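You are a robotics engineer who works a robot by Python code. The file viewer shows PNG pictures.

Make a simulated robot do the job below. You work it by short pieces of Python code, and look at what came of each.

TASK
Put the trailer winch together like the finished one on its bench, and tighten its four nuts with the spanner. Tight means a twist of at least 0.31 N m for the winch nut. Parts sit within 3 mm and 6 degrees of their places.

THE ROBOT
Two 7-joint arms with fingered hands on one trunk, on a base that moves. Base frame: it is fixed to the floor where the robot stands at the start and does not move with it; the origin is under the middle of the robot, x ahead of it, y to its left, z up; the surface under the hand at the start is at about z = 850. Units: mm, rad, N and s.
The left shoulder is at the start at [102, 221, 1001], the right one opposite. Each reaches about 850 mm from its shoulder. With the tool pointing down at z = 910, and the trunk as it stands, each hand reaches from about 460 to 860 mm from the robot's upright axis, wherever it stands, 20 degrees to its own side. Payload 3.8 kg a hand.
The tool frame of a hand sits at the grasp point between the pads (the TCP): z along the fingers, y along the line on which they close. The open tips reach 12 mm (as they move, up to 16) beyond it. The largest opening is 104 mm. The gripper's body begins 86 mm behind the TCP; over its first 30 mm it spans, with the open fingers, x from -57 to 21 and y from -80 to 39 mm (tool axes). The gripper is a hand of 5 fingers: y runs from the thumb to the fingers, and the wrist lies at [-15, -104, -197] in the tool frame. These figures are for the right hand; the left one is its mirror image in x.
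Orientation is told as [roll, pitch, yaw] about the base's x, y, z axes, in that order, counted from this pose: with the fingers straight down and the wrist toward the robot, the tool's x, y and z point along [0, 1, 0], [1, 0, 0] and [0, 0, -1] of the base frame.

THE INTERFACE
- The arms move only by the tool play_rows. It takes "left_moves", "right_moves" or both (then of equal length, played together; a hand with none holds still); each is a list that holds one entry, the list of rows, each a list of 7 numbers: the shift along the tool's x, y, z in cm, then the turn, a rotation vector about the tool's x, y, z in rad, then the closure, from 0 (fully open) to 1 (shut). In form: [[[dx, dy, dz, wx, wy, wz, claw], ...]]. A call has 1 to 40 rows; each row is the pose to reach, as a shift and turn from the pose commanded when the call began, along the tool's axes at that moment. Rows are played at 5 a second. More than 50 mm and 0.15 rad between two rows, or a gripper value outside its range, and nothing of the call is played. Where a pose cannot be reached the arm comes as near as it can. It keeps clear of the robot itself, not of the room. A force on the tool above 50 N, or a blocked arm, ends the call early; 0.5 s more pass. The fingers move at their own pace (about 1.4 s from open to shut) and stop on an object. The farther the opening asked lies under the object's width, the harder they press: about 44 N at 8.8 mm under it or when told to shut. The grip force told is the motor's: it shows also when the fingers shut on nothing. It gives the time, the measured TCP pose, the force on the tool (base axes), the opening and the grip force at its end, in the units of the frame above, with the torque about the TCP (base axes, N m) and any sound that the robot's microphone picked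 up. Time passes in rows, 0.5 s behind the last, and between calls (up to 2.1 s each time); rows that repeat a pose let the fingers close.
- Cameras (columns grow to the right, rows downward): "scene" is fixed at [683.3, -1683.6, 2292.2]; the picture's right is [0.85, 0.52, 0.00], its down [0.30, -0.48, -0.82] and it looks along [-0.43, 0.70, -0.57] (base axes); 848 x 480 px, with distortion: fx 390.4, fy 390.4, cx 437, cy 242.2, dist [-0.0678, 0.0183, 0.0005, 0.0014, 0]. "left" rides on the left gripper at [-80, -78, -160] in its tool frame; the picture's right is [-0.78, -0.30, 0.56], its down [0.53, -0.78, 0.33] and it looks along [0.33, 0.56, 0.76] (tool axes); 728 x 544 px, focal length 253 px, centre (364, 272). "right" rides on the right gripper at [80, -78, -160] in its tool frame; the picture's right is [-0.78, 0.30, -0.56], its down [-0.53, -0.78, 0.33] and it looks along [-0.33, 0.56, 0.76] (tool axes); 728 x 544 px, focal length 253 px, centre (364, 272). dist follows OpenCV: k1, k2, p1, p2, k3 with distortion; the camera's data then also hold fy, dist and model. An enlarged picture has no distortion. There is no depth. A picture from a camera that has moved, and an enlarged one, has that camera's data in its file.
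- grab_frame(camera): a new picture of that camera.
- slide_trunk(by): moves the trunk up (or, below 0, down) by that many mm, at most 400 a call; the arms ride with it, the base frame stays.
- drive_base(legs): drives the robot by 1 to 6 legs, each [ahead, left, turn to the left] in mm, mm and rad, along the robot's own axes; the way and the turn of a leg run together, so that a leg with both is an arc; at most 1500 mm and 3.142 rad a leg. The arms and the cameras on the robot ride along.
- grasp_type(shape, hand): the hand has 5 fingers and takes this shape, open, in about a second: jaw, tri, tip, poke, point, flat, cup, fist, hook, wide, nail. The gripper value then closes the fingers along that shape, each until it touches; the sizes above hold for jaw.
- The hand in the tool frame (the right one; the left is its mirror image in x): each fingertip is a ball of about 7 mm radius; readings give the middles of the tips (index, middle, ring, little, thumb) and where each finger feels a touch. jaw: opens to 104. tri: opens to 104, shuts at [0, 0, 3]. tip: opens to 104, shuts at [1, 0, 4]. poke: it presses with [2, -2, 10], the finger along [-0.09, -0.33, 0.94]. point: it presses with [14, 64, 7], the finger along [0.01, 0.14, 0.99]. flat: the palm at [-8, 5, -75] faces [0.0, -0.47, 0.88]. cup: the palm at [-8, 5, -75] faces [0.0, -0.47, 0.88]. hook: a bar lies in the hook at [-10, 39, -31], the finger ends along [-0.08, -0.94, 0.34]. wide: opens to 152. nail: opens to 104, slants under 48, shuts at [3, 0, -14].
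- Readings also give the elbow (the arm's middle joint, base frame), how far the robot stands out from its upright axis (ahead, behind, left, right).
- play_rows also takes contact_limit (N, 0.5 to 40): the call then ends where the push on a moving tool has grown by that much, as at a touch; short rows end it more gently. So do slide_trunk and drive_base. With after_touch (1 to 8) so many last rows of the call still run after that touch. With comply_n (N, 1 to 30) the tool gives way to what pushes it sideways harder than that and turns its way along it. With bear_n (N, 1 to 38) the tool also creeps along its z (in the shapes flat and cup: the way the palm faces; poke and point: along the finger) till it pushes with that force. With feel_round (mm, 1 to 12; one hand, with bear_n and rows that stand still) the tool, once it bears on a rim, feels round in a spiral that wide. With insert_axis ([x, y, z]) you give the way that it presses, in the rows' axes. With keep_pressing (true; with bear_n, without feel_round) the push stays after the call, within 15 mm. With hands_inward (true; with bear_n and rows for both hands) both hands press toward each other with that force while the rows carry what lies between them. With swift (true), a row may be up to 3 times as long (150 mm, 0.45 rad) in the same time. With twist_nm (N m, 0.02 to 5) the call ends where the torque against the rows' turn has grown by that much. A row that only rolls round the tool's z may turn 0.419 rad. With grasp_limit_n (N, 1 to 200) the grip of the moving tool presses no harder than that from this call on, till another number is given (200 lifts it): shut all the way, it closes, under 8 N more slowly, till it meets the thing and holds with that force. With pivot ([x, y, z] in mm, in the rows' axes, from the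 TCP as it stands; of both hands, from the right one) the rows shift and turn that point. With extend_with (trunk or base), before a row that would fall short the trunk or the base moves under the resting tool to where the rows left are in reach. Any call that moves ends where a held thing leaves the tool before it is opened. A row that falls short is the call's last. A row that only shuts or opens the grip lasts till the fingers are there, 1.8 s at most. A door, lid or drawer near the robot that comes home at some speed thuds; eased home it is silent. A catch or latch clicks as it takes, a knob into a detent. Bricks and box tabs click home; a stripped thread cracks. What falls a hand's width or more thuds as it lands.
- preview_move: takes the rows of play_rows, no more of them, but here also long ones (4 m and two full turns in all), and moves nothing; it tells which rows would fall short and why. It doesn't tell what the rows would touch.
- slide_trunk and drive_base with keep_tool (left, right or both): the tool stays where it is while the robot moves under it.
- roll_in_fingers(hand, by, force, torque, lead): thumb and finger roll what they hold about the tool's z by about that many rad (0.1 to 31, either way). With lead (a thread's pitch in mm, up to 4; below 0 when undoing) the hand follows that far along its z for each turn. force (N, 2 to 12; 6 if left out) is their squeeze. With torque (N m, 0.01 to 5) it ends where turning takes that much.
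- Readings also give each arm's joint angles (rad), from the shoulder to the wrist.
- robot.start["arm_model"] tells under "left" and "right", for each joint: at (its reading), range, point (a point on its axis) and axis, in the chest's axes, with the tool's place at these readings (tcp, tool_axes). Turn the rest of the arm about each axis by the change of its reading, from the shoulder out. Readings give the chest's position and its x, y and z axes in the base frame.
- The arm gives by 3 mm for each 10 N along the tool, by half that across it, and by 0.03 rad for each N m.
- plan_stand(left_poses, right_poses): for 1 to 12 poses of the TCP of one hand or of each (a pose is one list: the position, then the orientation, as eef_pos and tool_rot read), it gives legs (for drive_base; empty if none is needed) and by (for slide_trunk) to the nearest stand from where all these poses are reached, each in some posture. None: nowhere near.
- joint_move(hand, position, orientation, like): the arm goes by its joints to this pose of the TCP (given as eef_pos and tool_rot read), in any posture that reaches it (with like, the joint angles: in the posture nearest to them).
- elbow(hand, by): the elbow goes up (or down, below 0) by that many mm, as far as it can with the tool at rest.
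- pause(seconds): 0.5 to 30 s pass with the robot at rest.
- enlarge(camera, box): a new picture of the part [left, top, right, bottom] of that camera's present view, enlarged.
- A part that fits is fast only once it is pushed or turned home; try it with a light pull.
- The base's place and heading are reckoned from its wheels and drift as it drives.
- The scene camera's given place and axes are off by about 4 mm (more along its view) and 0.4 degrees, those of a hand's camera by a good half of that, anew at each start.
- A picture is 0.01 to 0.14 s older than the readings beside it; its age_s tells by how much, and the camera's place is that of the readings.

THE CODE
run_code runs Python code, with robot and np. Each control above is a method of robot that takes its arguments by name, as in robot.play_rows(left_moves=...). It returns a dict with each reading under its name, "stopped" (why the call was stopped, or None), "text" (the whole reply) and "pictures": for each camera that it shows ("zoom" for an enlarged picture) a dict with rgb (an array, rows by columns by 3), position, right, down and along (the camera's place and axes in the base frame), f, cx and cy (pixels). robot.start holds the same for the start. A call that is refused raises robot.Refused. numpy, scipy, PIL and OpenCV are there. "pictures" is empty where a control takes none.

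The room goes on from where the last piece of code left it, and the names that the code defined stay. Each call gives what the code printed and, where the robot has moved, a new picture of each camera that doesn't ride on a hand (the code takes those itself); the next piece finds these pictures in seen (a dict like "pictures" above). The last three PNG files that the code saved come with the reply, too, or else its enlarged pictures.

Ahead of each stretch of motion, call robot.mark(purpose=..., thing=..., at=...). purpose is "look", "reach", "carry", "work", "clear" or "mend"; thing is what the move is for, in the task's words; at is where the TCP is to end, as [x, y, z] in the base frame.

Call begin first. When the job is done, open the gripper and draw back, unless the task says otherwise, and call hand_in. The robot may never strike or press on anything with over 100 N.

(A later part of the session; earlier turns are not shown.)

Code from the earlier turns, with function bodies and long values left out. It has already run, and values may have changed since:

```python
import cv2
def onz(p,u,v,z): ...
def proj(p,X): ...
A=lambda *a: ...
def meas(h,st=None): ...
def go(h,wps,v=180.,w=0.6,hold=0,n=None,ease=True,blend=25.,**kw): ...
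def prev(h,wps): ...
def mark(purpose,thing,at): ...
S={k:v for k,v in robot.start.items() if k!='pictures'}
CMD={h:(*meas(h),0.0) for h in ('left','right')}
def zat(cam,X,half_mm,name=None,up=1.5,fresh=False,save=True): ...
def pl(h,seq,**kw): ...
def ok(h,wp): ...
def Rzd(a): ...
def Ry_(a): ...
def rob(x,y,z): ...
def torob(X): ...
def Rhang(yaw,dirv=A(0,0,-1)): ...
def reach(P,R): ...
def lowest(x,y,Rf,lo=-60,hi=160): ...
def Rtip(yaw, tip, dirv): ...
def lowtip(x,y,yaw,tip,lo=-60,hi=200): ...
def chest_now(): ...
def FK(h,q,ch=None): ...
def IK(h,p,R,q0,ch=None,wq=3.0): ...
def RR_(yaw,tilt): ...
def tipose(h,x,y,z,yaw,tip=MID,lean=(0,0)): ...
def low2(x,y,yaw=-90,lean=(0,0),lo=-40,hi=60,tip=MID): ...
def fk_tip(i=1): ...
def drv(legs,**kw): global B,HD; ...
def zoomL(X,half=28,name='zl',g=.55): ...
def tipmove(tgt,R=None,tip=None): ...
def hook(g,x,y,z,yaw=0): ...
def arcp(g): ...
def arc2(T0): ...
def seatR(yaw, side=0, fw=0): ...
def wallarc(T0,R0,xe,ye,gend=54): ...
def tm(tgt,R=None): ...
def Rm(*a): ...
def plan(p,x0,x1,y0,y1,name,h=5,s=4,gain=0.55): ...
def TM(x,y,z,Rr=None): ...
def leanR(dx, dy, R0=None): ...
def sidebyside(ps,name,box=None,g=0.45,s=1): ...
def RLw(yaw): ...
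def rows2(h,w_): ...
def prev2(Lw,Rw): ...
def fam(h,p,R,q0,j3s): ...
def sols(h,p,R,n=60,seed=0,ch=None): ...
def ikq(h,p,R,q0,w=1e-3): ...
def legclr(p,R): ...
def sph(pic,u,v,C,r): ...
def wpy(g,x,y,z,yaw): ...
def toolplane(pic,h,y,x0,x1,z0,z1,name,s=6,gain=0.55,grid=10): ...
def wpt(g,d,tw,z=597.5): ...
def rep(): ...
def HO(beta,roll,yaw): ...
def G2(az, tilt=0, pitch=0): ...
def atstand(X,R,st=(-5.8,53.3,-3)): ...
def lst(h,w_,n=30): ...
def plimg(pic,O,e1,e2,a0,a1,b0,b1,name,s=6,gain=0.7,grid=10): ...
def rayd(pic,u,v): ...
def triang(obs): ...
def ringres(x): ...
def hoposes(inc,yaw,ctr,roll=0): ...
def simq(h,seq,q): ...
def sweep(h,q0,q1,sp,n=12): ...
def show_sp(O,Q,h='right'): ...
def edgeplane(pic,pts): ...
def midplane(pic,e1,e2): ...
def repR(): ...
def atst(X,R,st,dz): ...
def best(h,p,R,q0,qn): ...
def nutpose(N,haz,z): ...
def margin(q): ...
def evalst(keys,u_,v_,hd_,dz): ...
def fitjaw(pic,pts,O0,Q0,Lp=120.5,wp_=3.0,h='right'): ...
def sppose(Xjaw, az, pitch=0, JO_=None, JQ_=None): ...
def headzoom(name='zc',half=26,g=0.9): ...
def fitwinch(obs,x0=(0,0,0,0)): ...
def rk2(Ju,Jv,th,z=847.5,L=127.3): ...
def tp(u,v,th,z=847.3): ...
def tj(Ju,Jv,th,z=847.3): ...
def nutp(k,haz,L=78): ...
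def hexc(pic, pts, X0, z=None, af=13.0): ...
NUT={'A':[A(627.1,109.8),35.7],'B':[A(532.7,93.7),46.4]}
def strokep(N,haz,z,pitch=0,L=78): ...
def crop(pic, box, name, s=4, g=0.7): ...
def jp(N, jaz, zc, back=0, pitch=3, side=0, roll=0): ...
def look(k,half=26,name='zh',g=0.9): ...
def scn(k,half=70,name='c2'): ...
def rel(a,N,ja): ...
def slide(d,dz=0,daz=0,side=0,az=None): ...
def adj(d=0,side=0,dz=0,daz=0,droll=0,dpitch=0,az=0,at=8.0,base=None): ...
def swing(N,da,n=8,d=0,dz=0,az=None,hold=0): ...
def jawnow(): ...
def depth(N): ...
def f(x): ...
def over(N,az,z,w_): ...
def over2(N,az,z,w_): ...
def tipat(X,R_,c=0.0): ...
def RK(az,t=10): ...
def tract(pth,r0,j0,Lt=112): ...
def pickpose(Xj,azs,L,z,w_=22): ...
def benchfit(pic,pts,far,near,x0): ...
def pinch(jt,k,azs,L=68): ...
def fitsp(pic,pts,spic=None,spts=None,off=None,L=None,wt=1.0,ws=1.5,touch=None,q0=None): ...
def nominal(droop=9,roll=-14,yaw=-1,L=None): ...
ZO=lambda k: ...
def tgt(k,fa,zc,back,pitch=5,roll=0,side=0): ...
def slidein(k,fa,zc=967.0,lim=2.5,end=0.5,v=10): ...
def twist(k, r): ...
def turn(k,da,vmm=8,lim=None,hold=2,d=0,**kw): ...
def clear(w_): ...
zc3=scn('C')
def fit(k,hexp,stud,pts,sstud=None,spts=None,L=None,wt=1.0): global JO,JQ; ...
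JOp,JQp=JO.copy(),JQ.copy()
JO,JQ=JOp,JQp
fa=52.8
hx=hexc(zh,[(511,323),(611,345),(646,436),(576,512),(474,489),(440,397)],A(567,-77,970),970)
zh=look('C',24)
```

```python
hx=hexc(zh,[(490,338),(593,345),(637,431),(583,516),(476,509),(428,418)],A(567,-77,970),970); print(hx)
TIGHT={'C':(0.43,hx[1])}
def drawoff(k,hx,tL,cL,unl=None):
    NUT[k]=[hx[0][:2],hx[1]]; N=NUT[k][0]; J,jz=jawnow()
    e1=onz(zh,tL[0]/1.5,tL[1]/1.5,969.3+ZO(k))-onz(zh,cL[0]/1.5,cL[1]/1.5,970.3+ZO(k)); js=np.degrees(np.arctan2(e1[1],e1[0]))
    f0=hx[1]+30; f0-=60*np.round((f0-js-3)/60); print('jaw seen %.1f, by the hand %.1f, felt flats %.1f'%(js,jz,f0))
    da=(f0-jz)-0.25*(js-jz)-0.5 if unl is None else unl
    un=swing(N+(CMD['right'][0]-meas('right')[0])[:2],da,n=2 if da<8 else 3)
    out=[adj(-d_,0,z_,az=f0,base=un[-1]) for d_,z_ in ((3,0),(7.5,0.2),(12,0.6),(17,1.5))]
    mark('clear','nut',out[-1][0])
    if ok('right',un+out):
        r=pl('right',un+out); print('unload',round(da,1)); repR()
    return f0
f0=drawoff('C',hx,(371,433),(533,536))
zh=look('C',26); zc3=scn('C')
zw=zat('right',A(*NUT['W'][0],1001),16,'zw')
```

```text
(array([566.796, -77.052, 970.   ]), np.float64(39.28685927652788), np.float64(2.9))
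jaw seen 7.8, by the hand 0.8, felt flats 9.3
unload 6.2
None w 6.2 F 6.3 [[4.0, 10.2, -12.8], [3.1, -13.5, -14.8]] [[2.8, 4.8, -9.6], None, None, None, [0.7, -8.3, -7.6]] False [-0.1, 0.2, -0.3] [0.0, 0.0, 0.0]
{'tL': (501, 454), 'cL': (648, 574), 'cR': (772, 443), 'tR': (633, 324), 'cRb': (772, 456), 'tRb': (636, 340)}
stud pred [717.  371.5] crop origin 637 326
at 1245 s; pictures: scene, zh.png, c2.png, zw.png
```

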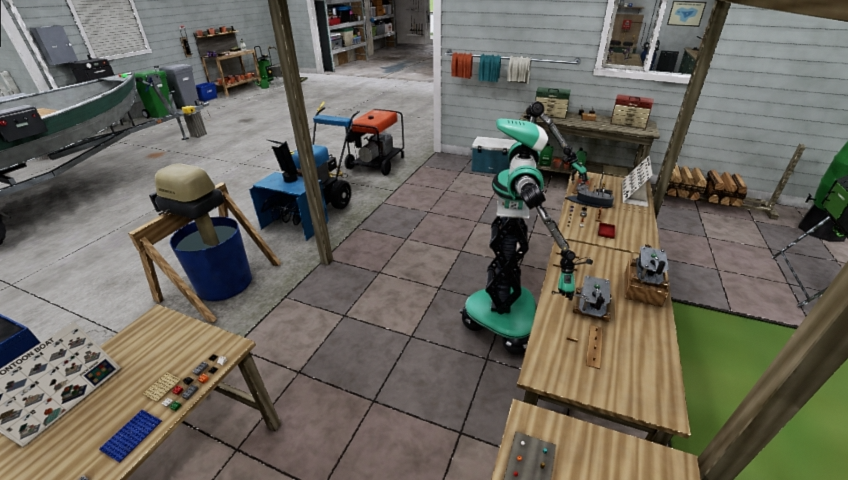

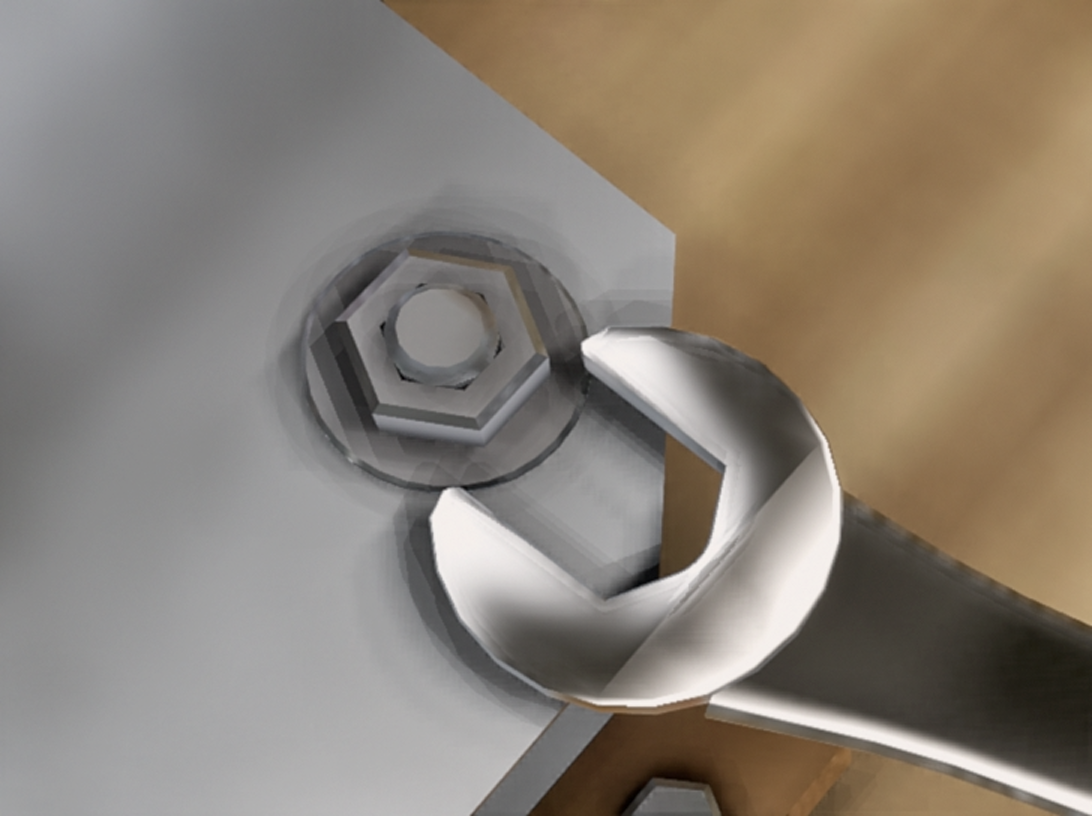

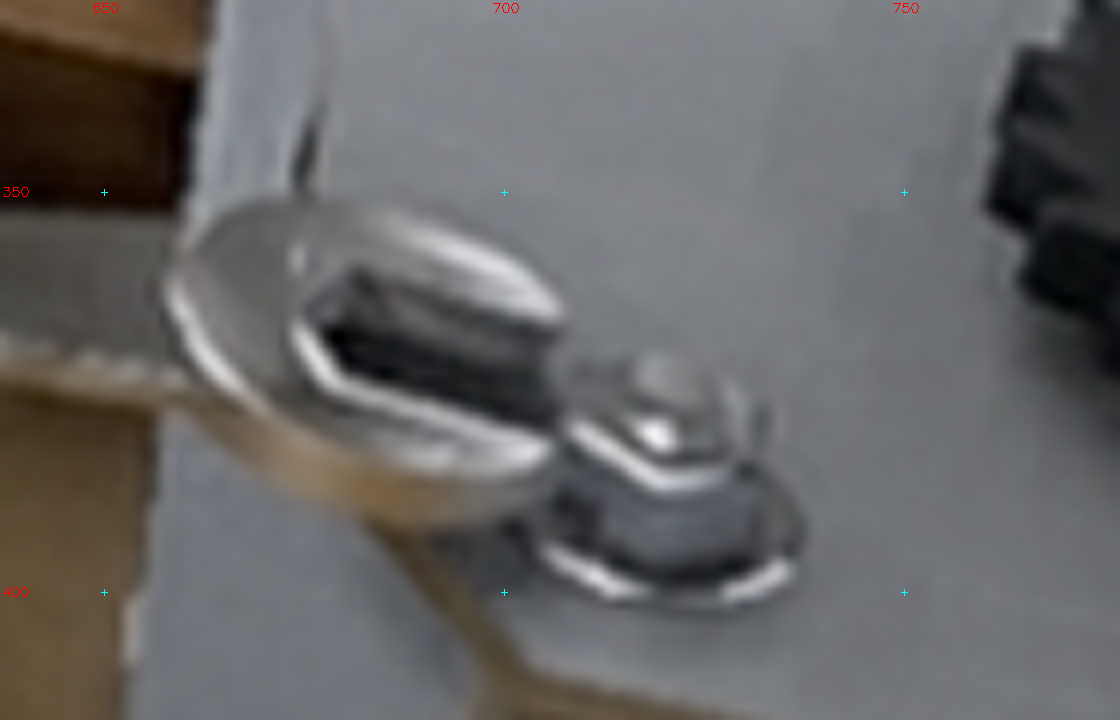

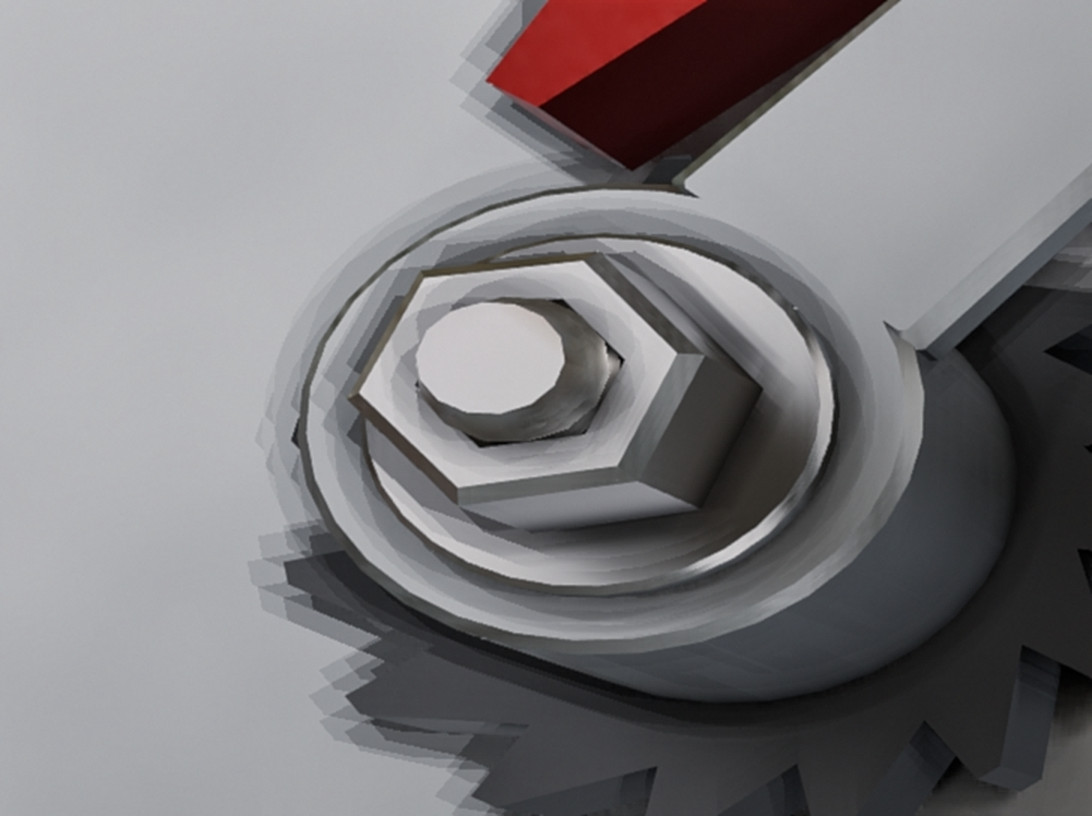

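```python
fa=fit('C',[(408,248),(510,266),(549,357),(483,429),(373,417),(336,321)],(438,326),dict(tL=(457,487),cL=(605,600),cR=(728,464),cRb=(722,474),tR=(583,347),tRb=(585,367)),(720,372.5),dict(tL=(708,366),cL=(682,359),tR=(706,381),cR=(679,373)))
hW=hexc(zw,[(422,271),(597,255),(704,355),(637,481),(459,505),(347,400)],A(601,-32,1002),1002); print(hW,onz(zw,490/1.5,358/1.5,1005))
print('foot',hexc(zw,[(763,389),(698,507),(532,533)],A(601,-32,995)))
NUT['W']=[hW[0][:2],hW[1]]; fw=(hW[1]+30+10)%60-10; print(fw)
print('clear',clear(jp(NUT['W'][0],fw,999.3,pitch=5)),clear(jp(NUT['W'][0],fw,999.3,pitch=5,back=20)))
wp=[adj(-8,0,10,az=f0),adj(-10,6,30,az=f0,daz=6),jp(NUT['W'][0],fw-3,1004,back=30,pitch=5),jp(NUT['W'][0],fw,1001,back=19,pitch=5)]
for w_ in wp: print(w_[0].round(1),(w_[0]+w_[1]@JO).round(1),clear(w_))
print(prev('right',wp).split('\n')[0])
```

```text
res [-2.1 -1.2 -0.3 -0.8 -1.4 -0.4  2.2  0.8 -0.8  1.2  0.5 -1.3 -2.7 -0.  -1.1 -1.2 -3.   0.2  0.1  0.   3.4  0.5 -1.1  1.4  1. ] off [19.5 -8.1]
jaw in tool [72.3 -3.7  6.5] droop 14.0 yaw -2.3 roll -14.5
world jaw [550.3 -79.  969.6] jaw az 8.9  jaw pitch(down) 5.0  jaw roll(left up) -0.7
nut [567.7 -77.2 970. ] visible edges 40.6 felt 10.6 res 2.6 stud [568.1 -77.2 973. ]
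tL [ -7.3   8.  968.7] tLb [ -7.7   8.  964.3] tR [ -7.7  -5.8 968.8] tRb [ -8.1  -5.8 964.4] cL [-21.2   8.3 969.9] cR [-21.5  -5.3 970. ] 
(array([ 602.194,  -31.87 , 1002.   ]), np.float64(1.0158770939342165), np.float64(4.6)) [ 602.562  -31.739 1005.   ]
foot (array([603.574, -31.406, 992.232]), np.float64(0.8098989223408424), np.float64(1.3))
31.015877093934215
clear 25.9 31.7
[ 477.  -106.8  976.2] [544.1 -79.2 980.4] 98.6
[ 477.4 -108.8  996.2] [ 541.3  -74.4 1000.4] 94.0
[ 521.3  -93.6 1001.9] [ 575.9  -45.8 1006.7] 47.5
[534.1 -92.1 998.9] [ 586.1  -41.5 1003.7] 37.2
every row is in reach
at 1245 s; pictures: scene
```

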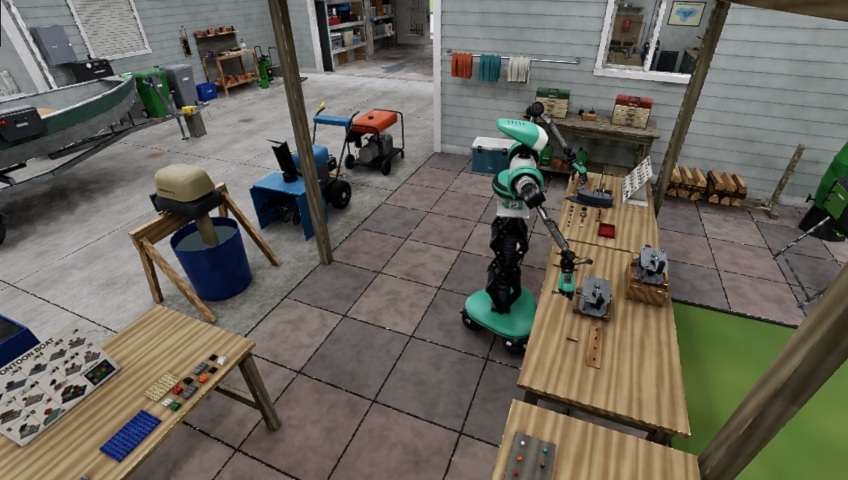

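```python
LP=69.5
wp=[adj(-4,0,12,az=f0),adj(0,6,32,az=f0,daz=8),wp[2],wp[3]]
mark('carry','spanner',wp[-1][0])
if ok('right',wp):
    r=go('right',wp,v=60,w=0.5,blend=10); print(meas('right')[0]); repR()
zh=look('W',26); zc3=scn('W')
```

```text
[532.6 -91.9 998.2]
None w 6.2 F 5.8 [[4.2, 8.6, -13.0], [3.1, -13.5, -14.8]] [[2.9, 4.5, -10.5], None, None, None, [1.1, -8.1, -6.6]] False [0.7, -0.5, -0.6] [0.02, 0.03, 0.01]
{'tL': (495, 480), 'cL': (649, 596), 'cR': (773, 458), 'tR': (626, 342), 'cRb': (776, 470), 'tRb': (632, 357)}
stud pred [719.6 375.3] crop origin 639 330
at 1247 s; pictures: scene, zh.png, c2.png
```

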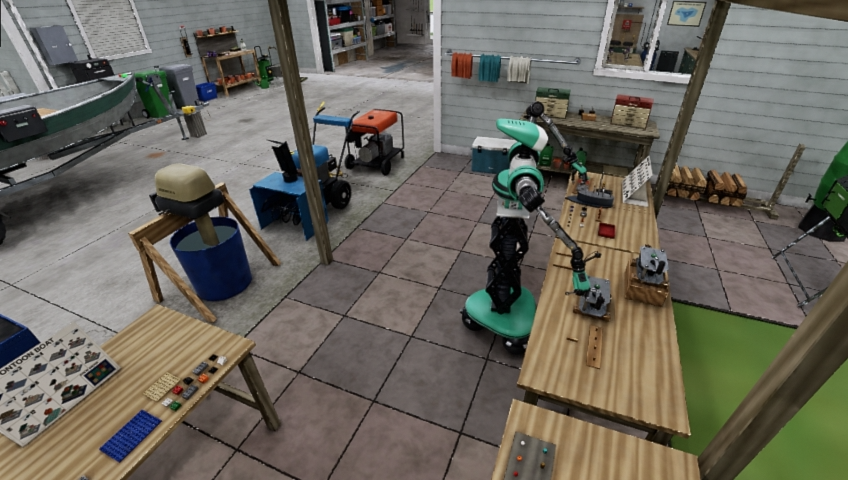

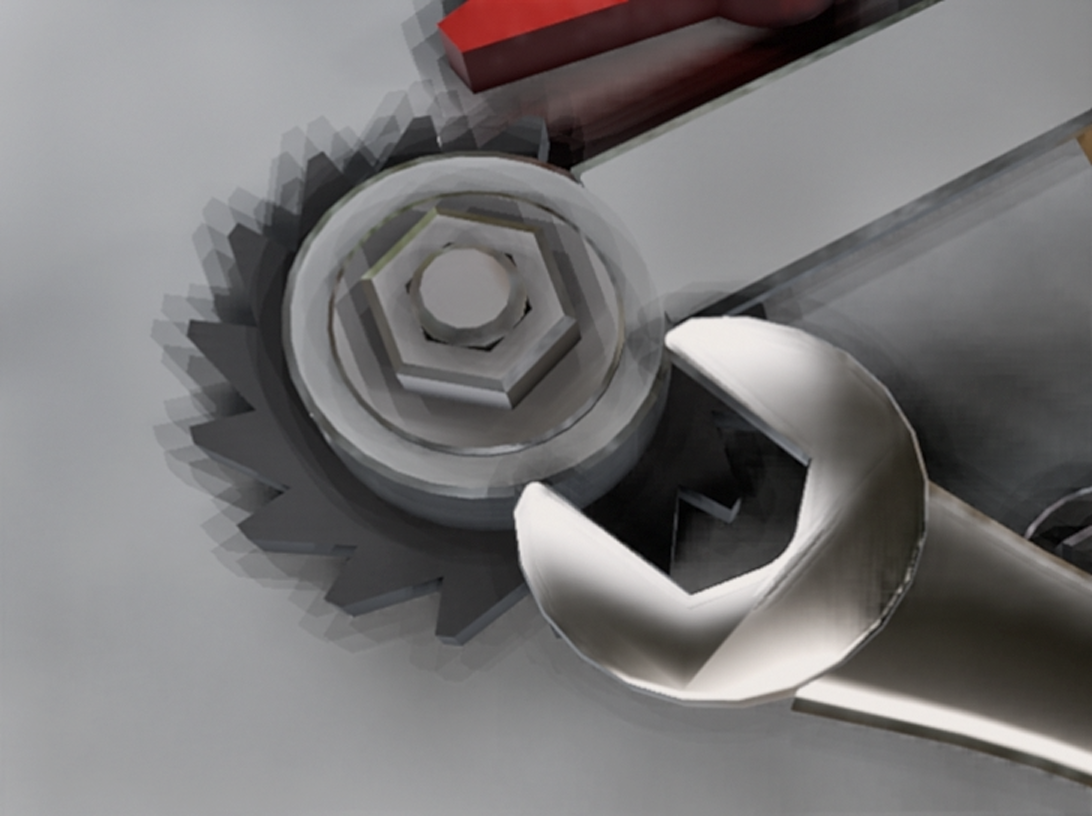

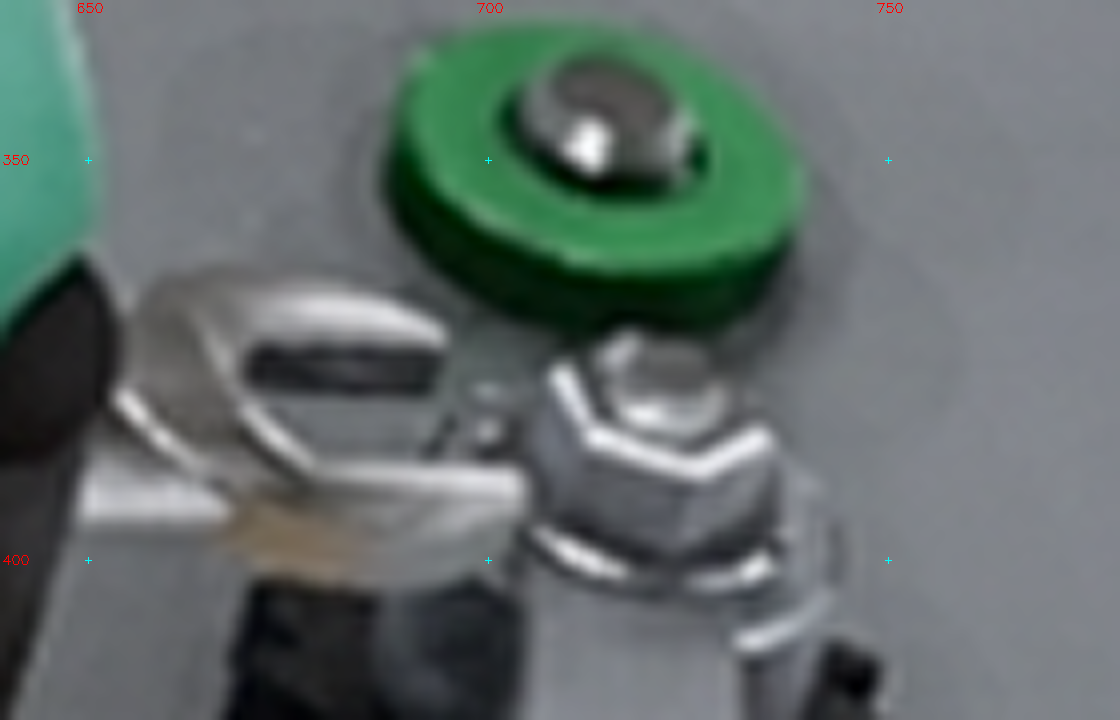

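```python
fa=fit('W',[(435,208),(537,229),(576,317),(505,391),(397,374),(361,279)],(465,288),dict(tL=(539,481),cL=(690,595),cR=(812,457),cRb=(808,466),tR=(666,338),tRb=(669,356)),(721.5,375),dict(tL=(695,373),cL=(671,372.5),tR=(704.5,389),cR=(678,388)))
def crankaz(pic,segs,z=993):
    out=[]
    for a_,b_ in segs:
        e=onz(pic,b_[0]/1.5,b_[1]/1.5,z)-onz(pic,a_[0]/1.5,a_[1]/1.5,z); out.append(np.degrees(np.arctan2(e[1],e[0])).round(1))
    return out
print('crank',crankaz(zh,[((581,179),(945,0)),((700,311),(1092,112))]))
print('ratchet teeth az',[np.degrees(np.arctan2(*(onz(zh,u/1.5,v/1.5,976)-A(*NUT['W'][0],0))[1::-1])).round(1) for u,v in [(189,321),(192,428),(238,528),(325,598),(436,635)]])
```

```text
res [-1.2 -1.2 -1.  -1.1 -1.4 -0.5  2.2  0.4 -0.5  1.7  1.3 -0.5 -0.9  0.7 -0.8 -1.1 -2.8  0.1  0.8 -1.3  1.9  0.8  0.4  2.8  2.1] off [18.9 -9.8]
jaw in tool [70.  -1.6  7.3] droop 14.5 yaw -2.0 roll -16.7
world jaw [ 584.   -43.9 1001.2] jaw az 31.0  jaw pitch(down) 5.2  jaw roll(left up) -2.3
nut [ 602.9  -32.7 1002. ] visible edges 1.7 felt 31.7 res 4.1 stud [ 603.   -32.7 1005. ]
tL [ -11.9    7.1 1000. ] tLb [-12.4   7.  995.6] tR [ -12.1   -6.7 1000.5] tRb [-12.5  -6.8 996.2] cL [ -25.8    7.2 1001.3] cR [ -25.9   -6.4 1001.8] 
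crank [np.float64(-77.6), np.float64(-78.5)]
ratchet teeth az [np.float64(62.4), np.float64(84.3), np.float64(106.5), np.float64(128.1), np.float64(150.4)]
at 1247 s; pictures: none, as the robot has not moved
```

```python
def slidein(k,fa,zc=967.2,lim=2.5,end=0.5,v=11,pitch=None):
    p_,R_=meas('right')[:2]; N=A(*NUT[k][0],0); J,jz=jawnow(); e=Rzd(-fa)@(J-N); et=Rzd(-fa)@(p_+R_@(JO+JQ@A(8,0,-2.75))-N)
    Qw=R_@JQ; rl=np.degrees(np.arcsin(Qw[2,1])); pt=-np.degrees(np.arcsin(Qw[2,0])); p1=pt if pitch is None else pitch
    dz=zc+ZO(k)-8*np.sin(np.radians(p1))-et[2]
    print('back %.1f side %.1f dz %.1f daz %.1f roll %.1f pitch %.1f'%(e[0],et[1],dz,fa-jz,rl,pt))
    kw=dict(daz=fa-jz,droll=-rl,dpitch=p1-pt,az=fa); wp=[]
    if -e[0]>19: wp.append(adj(-e[0]-18.6,-et[1],dz+1.2,**kw))
    wp+=[adj(max(-e[0]-14.6,0.3),-et[1],dz+0.8,**kw),adj(-e[0]-end,-et[1],dz,**kw)]
    mark('work','nut',wp[-1][0]); pm=p_
    if ok('right',wp):
        r=go('right',wp,v=v,w=0.15,blend=0.5,contact_limit=lim,ease=False); print('moved',(Rzd(-fa)@(meas('right')[0]-pm)).round(1)); repR()
slidein('W',31.2,zc=967.3)
zh=look('W',26)
```

```text
back -22.0 side 0.0 dz 0.9 daz 0.2 roll -2.3 pitch 5.2
moved [22.5 -1.   1.3]
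None w 5.8 F 6.1 [[3.7, 8.9, -13.6], [1.6, -12.4, -15.3]] [[2.6, 4.9, -10.2], None, None, None, [-0.2, -8.1, -6.8]] False [-1.2, -0.5, -0.3] [0.03, 0.02, -0.05]
{'tL': (394, 383), 'cL': (544, 497), 'cR': (664, 361), 'tR': (521, 248), 'cRb': (667, 372), 'tRb': (528, 261)}
at 1249 s; pictures: scene, zh.png
```

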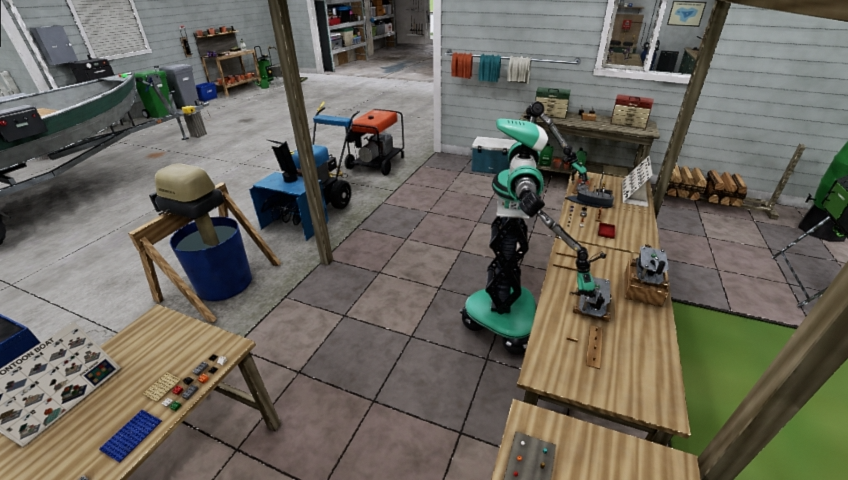

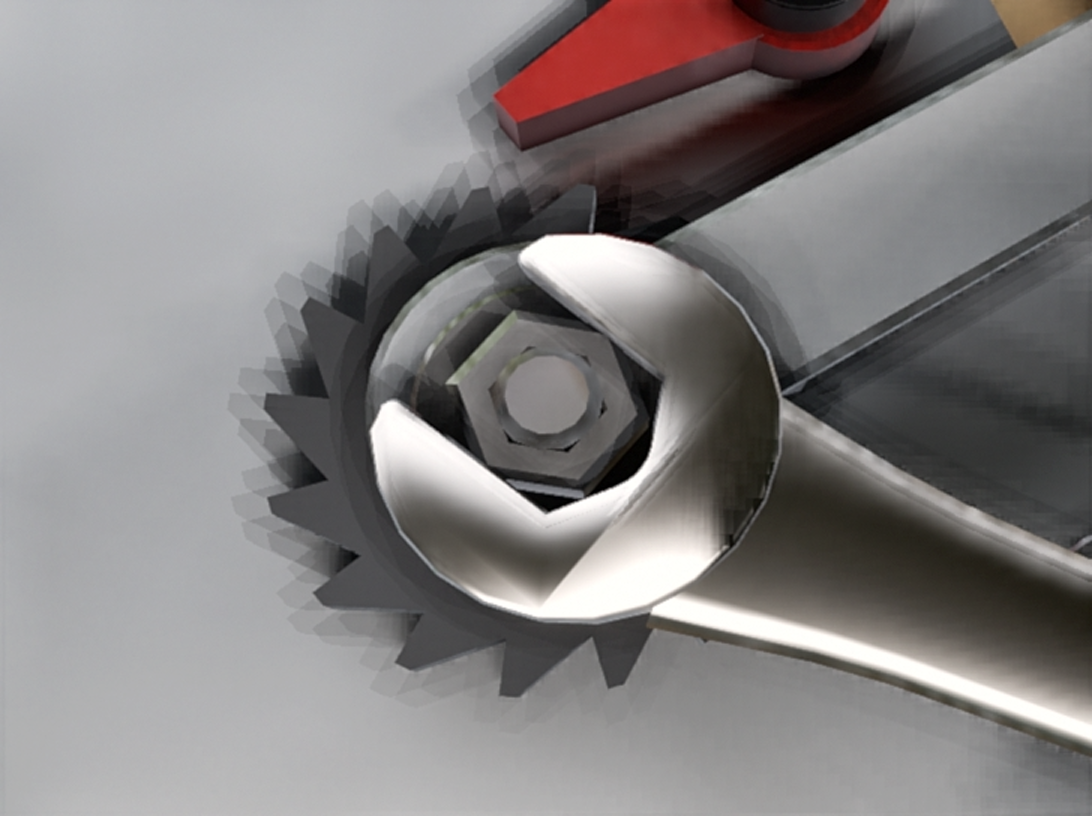

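```python
st=onz(zh,545/1.5,394/1.5,1005); hx=hexc(zh,[(514,309),(447,382),(587,488),(650,417)],A(602,-32,1002),1002); print(st,hx)
NUT['W'][0]=hx[0][:2]
print('crank',crankaz(zh,[((662,241),(1092,22)),((805,378),(1092,209))]))
turn('W',-11,vmm=14,lim=5,hold=2)
zh=look('W',26)
```

```text
[ 604.285  -31.982 1005.   ] (array([ 604.178,  -32.255, 1002.   ]), np.float64(1.5163864623154666), np.float64(2.0))
crank [np.float64(-79.4), np.float64(-77.4)]
t 1250.7 line az 33.4 R 71.3 F [-0.82 -1.11 -0.48] mean Mz -0.03 twist 0.004 (force part 0.034) radial -1.3 heard None 
None w 6.3 F 6.8 [[3.7, 8.9, -13.6], [1.6, -12.4, -15.3]] [[2.6, 4.0, -10.0], None, None, None, [0.2, -8.2, -7.8]] False [-1.2, -1.0, -0.5] [0.01, -0.02, -0.03]
{'tL': (400, 386), 'cL': (550, 500), 'cR': (670, 365), 'tR': (528, 251), 'cRb': (673, 376), 'tRb': (534, 265)}
at 1251 s; pictures: scene, zh.png
```

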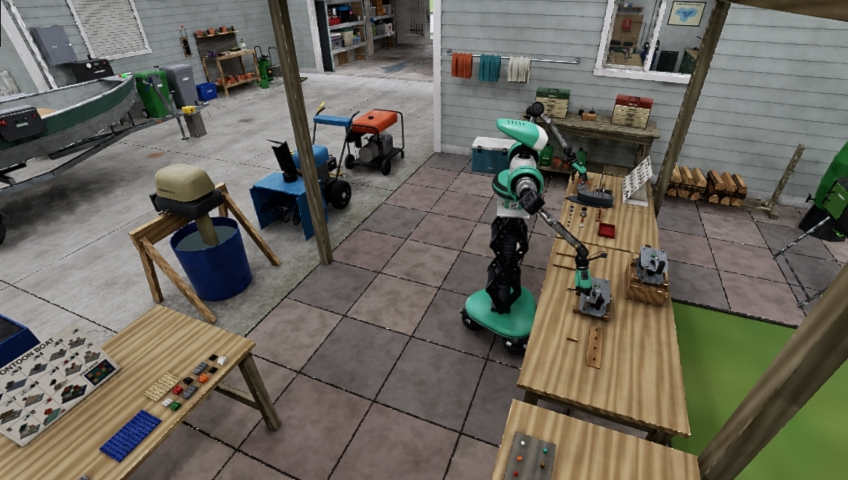

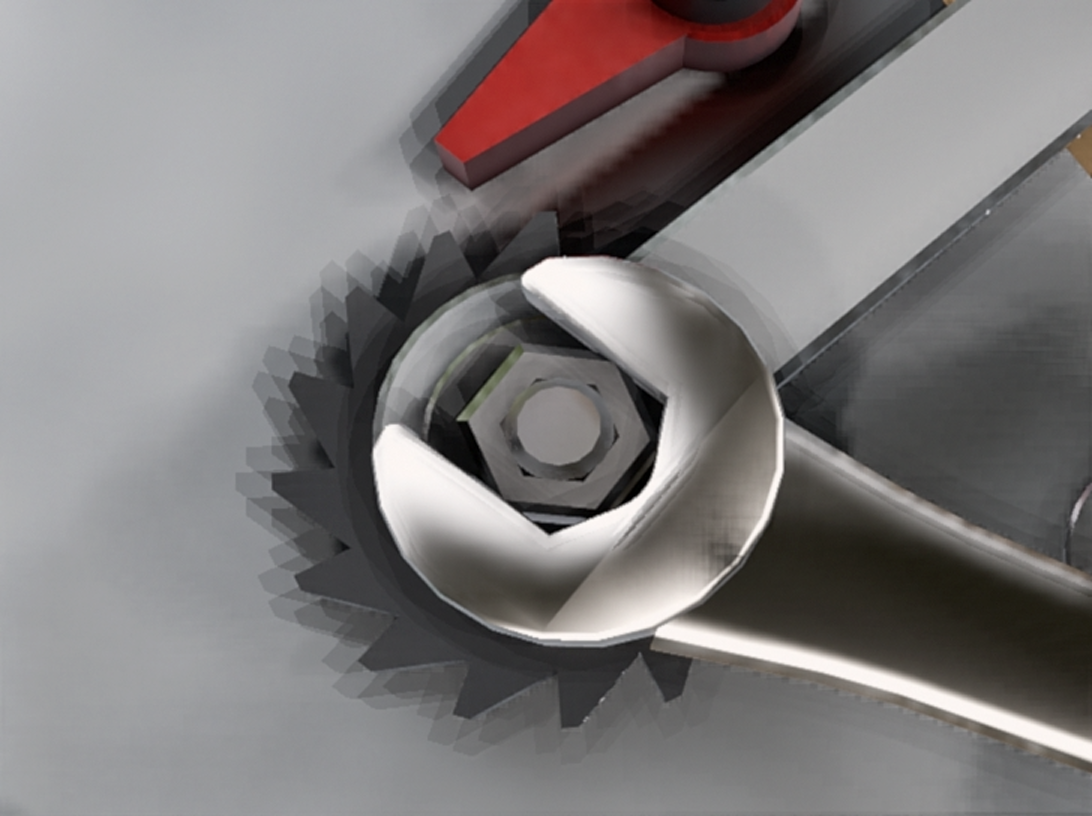

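```python
hx=hexc(zh,[(520,345),(458,420),(655,439),(598,516)],A(602,-32,1002),1002); print(hx)
print('crank',crankaz(zh,[((640,253),(971,0)),((790,366),(1092,113))]))
print('ratchet teeth az',[np.degrees(np.arctan2(*(onz(zh,u/1.5,v/1.5,976)-A(*hx[0][:2],0))[1::-1])).round(1) for u,v in [(272,473),(294,576),(359,662),(453,710),(561,727)]])
crop(zh,(430,310,690,550),'c1',s=4,g=0.7)
```

```text
(array([ 602.644,  -32.37 , 1002.   ]), np.float64(53.9494232339474), np.float64(5.7))
crank [np.float64(-79.5), np.float64(-78.4)]
ratchet teeth az [np.float64(61.5), np.float64(83.5), np.float64(105.7), np.float64(127.2), np.float64(149.7)]
at 1251 s; pictures: c1.png
```

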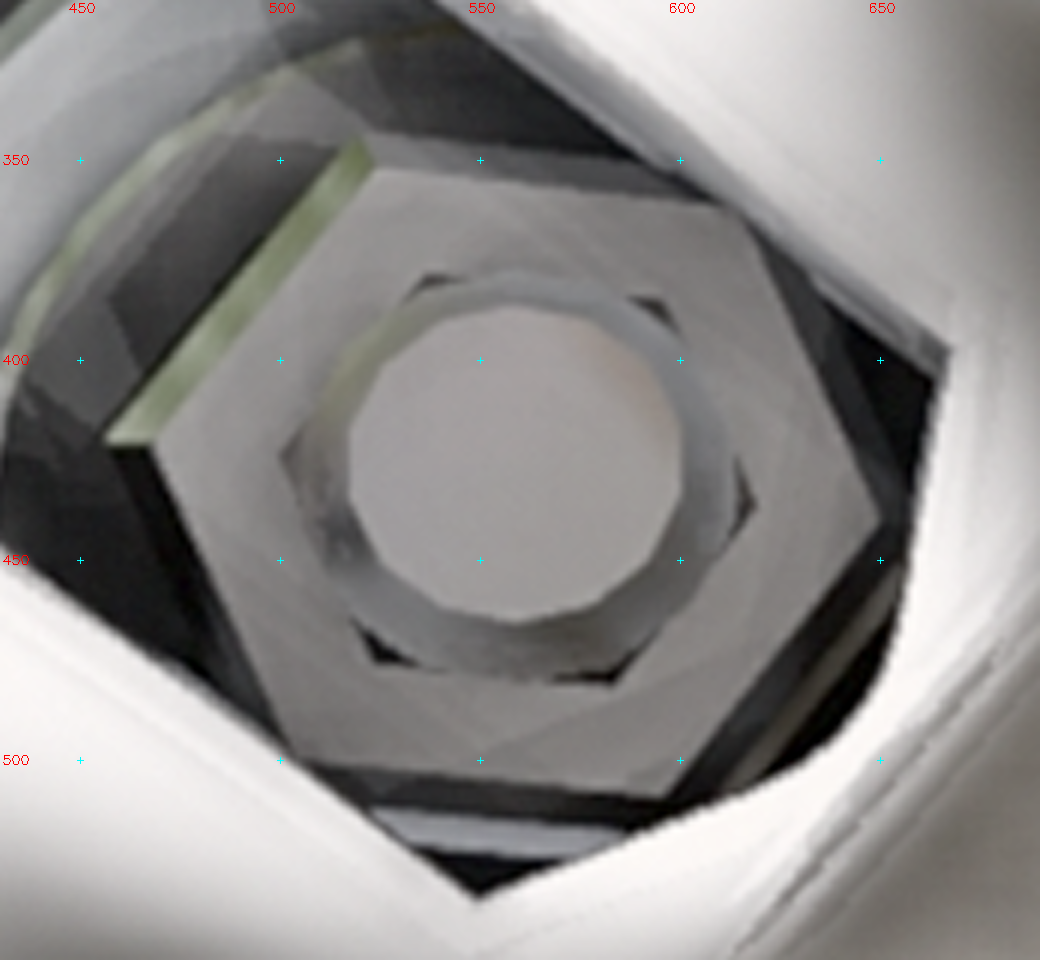

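```python
def facet(pic,X,r0=2.6,r1=3.45,s=16):
    xs=np.arange(-6,6,1/s); Xg,Yg=np.meshgrid(xs,xs); P=np.stack([X[0]+Xg,X[1]+Yg,X[2]+0*Xg],-1)
    q=proj(pic,P.reshape(-1,3)).reshape(Xg.shape+(2,)).astype(np.float32)
    g=cv2.remap(np.asarray(pic['rgb']).astype(np.float32).mean(2),q[...,0],q[...,1],cv2.INTER_CUBIC); g=cv2.GaussianBlur(g,(0,0),1.2)
    gx=cv2.Scharr(g,cv2.CV_32F,1,0); gy=cv2.Scharr(g,cv2.CV_32F,0,1); m=(np.hypot(Xg,Yg)>r0)&(np.hypot(Xg,Yg)<r1)
    w=np.hypot(gx,gy)[m]**1.5; z=(w*np.exp(12j*np.arctan2(gy,gx)[m])).sum()/w.sum()
    return round(np.degrees(np.angle(z))/12%30,1),round(abs(z),2)
st=onz(zh,558.5/1.5,425.5/1.5,1005); print('facets',facet(zh,st),facet(zw,onz(zw,490/1.5,358/1.5,1005)))
NUT['W'][0]=0.5*(st[:2]+hx[0][:2])
turn('W',-22,vmm=20,lim=5,hold=2,d=-0.3)
zh=look('W',26)
```

```text
facets (np.float32(10.0), np.float32(0.05)) (np.float32(19.4), np.float32(0.05))
t 1252.7 line az 10.6 R 71.1 F [-0.06 -1.22 -0.48] mean Mz 0.04 twist 0.125 (force part 0.085) radial -0.3 heard None 
None w 6.2 F 6.3 [[4.3, 8.5, -13.1], [2.8, -13.3, -14.6]] [[2.3, 3.1, -9.6], None, None, None, [0.6, -8.6, -6.9]] False [0.2, -1.2, -0.6] [-0.02, 0.01, 0.04]
{'tL': (390, 378), 'cL': (540, 491), 'cR': (660, 356), 'tR': (517, 242), 'cRb': (663, 366), 'tRb': (523, 256)}
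at 1253 s; pictures: scene, zh.png
```

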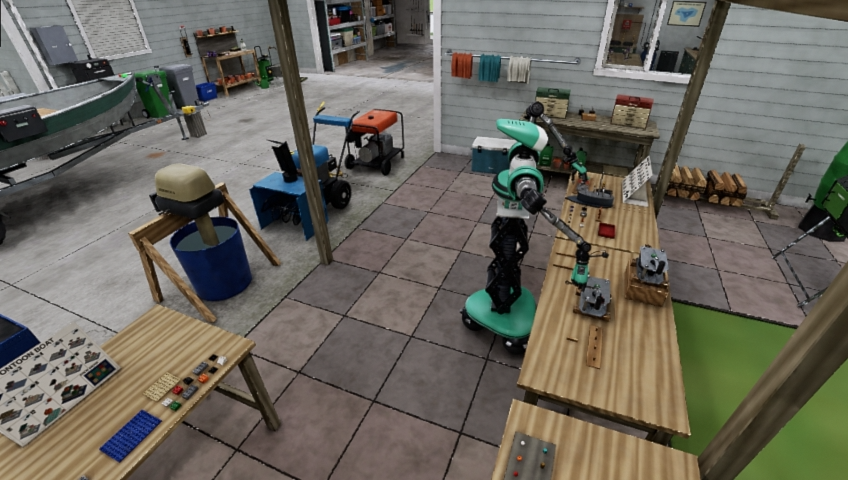

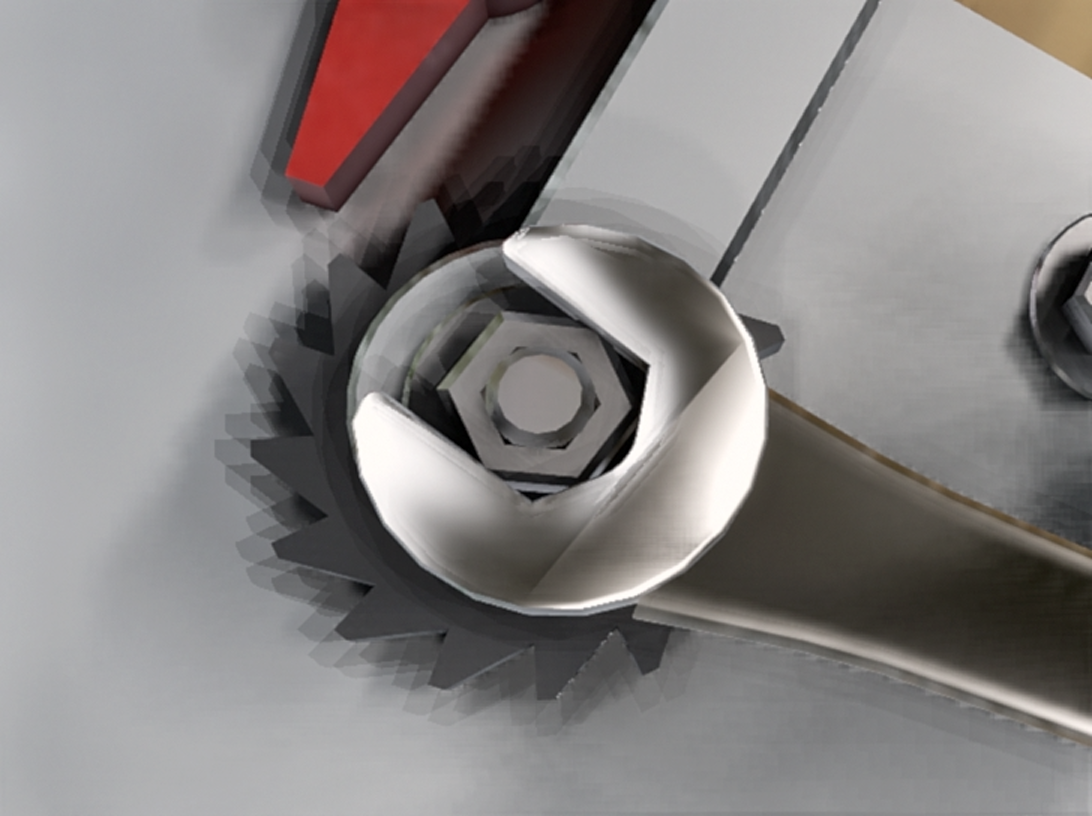

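```python
hx=hexc(zh,[(498,307),(438,389),(640,411),(580,487)],A(602,-32,1002),1002); print(hx)
print('crank',crankaz(zh,[((530,222),(664,0)),((716,270),(868,0))]))
print('ratchet teeth az',[np.degrees(np.arctan2(*(onz(zh,u/1.5,v/1.5,976)-A(*hx[0][:2],0))[1::-1])).round(1) for u,v in [(251,441),(273,545),(336,630),(429,681),(537,698)]])
st2=onz(zh,539/1.5,394/1.5,1005)
plimg(zh,st2,A(1,0,0),A(0,1,0),-8,8,-8,8,'c1',s=36,gain=0.7,grid=4)
plimg(zw,onz(zw,490/1.5,358/1.5,1005),A(1,0,0),A(0,1,0),-8,8,-8,8,'c3',s=36,gain=1.0,grid=4)
```

```text
(array([ 602.834,  -31.94 , 1002.   ]), np.float64(31.67392161029943), np.float64(2.7))
crank [np.float64(-80.1), np.float64(-79.6)]
ratchet teeth az [np.float64(39.4), np.float64(61.4), np.float64(83.0), np.float64(104.4), np.float64(126.6)]
at 1253 s; pictures: c1.png, c3.png
```

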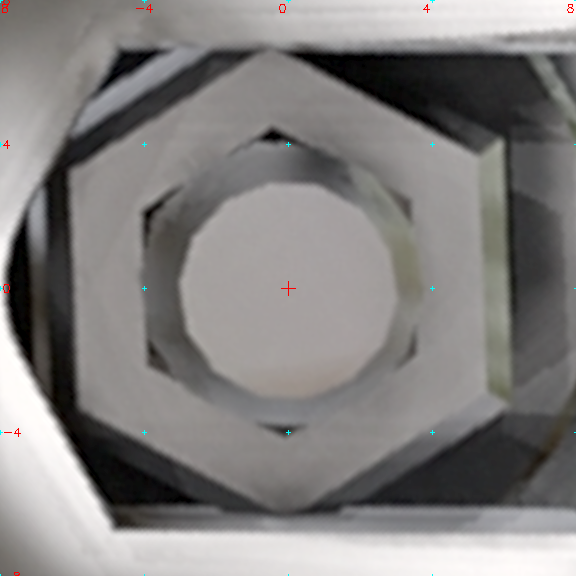

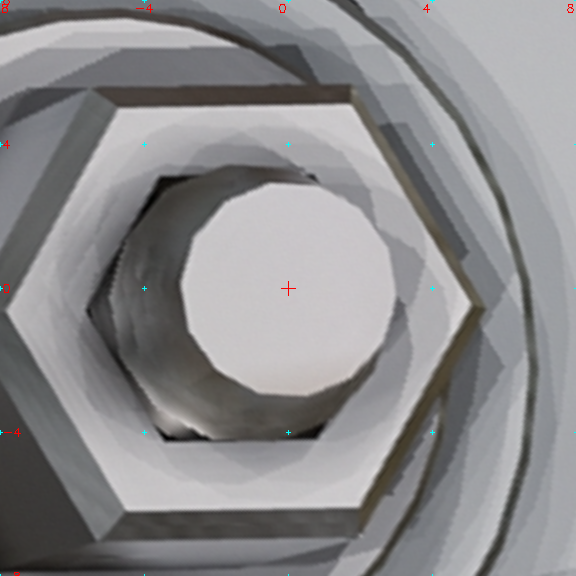

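```python
NUT['W'][0]=0.5*(st2[:2]+hx[0][:2])
turn('W',-42,vmm=22,lim=5,hold=2,d=0.3)
zh=look('W',26)
```

```text
t 1255.7 line az -31.4 R 71.6 F [-2.64 -1.44 -0.3 ] mean Mz -0.05 twist 0.136 (force part 0.186) radial -1.5 heard None 
None w 6.5 F 5.8 [[4.3, 8.5, -13.1], [2.8, -13.3, -14.6]] [[3.2, 4.8, -10.7], None, None, None, [1.2, -7.9, -6.4]] False [-3.0, -2.0, 0.0] [-0.01, -0.01, -0.05]
{'tL': (404, 383), 'cL': (554, 497), 'cR': (674, 362), 'tR': (531, 248), 'cRb': (677, 372), 'tRb': (538, 261)}
at 1256 s; pictures: scene, zh.png
```

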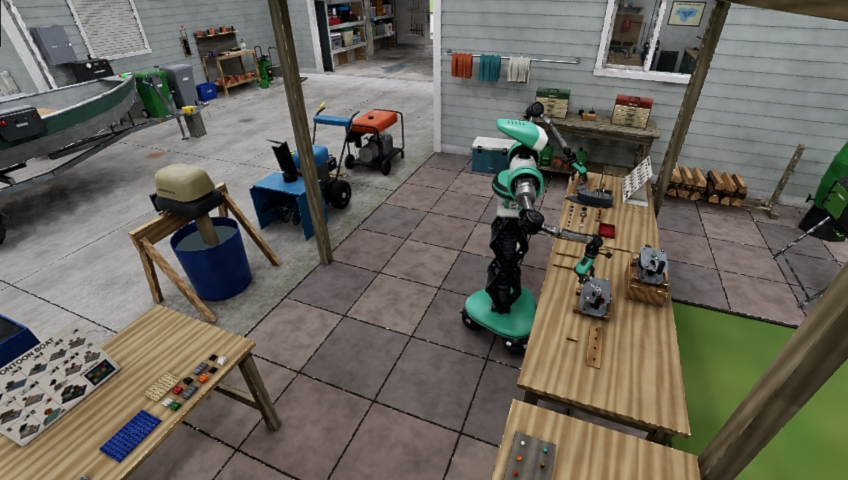

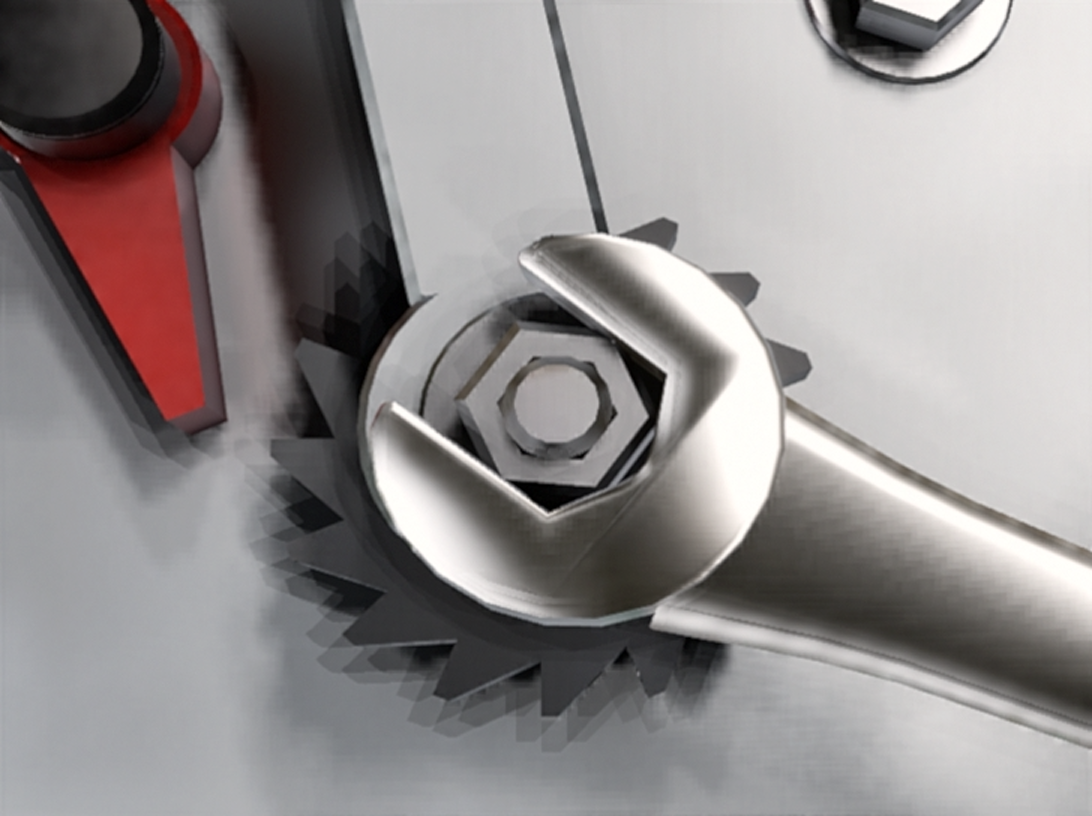

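```python
hx=hexc(zh,[(517,319),(455,400),(659,416),(599,494)],A(602,-32,1002),1002); print(hx)
print('crank',crankaz(zh,[((420,292),(353,0)),((597,232),(543,0))]))
def reengage(k,f0,nflat=1,back=18.5,pitch=5,N1=None):
    N=NUT[k][0]; N1=N if N1 is None else N1; f1=f0+60*nflat; F=np.linalg.norm(S['right_wrist_force'][:2])
    if S['stopped'] or F>2: print('not free',F); return f1
    arc=[jp(N+(N1-N)*t,f0+8+(f1-f0-12)*t,970.3+ZO(k),back=21,pitch=pitch) for t in np.linspace(0,1,4*nflat)]+[jp(N1,f1,968.8+ZO(k),back=back,pitch=pitch)]
    mark('work','nut',arc[-1][0])
    if ok('right',arc): go('right',arc,v=80,w=0.72,blend=4); repR(); NUT[k][0]=N1
    return f1
f0=drawoff('W',hx,(394,402),(548,512))
f1=reengage('W',f0,N1=A(603,-32.2))
zh=look('W',26); zc3=scn('W')
```

```text
(array([ 602.33 ,  -31.564, 1002.   ]), np.float64(50.561290975690554), np.float64(2.0))
crank [np.float64(-81.3), np.float64(-81.3)]
jaw seen -41.8, by the hand -44.0, felt flats -39.4
unload 3.5
None w 6.5 F 5.8 [[4.3, 8.5, -13.1], [2.8, -13.3, -14.6]] [[3.3, 5.3, -10.8], None, None, None, [1.3, -7.4, -6.8]] False [-0.5, -0.2, -0.6] [-0.02, -0.01, -0.02]
None w 6.5 F 5.4 [[4.6, 9.7, -14.1], [2.8, -13.3, -14.6]] [[3.0, 3.8, -10.8], None, None, None, [1.2, -7.8, -6.3]] False [0.2, 0.5, -0.7] [0.04, 0.02, -0.01]
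{'tL': (492, 468), 'cL': (641, 581), 'cR': (760, 447), 'tR': (618, 333), 'cRb': (763, 458), 'tRb': (624, 348)}
stud pred [721.  376.1] crop origin 640 331
at 1260 s; pictures: scene, zh.png, c2.png
```

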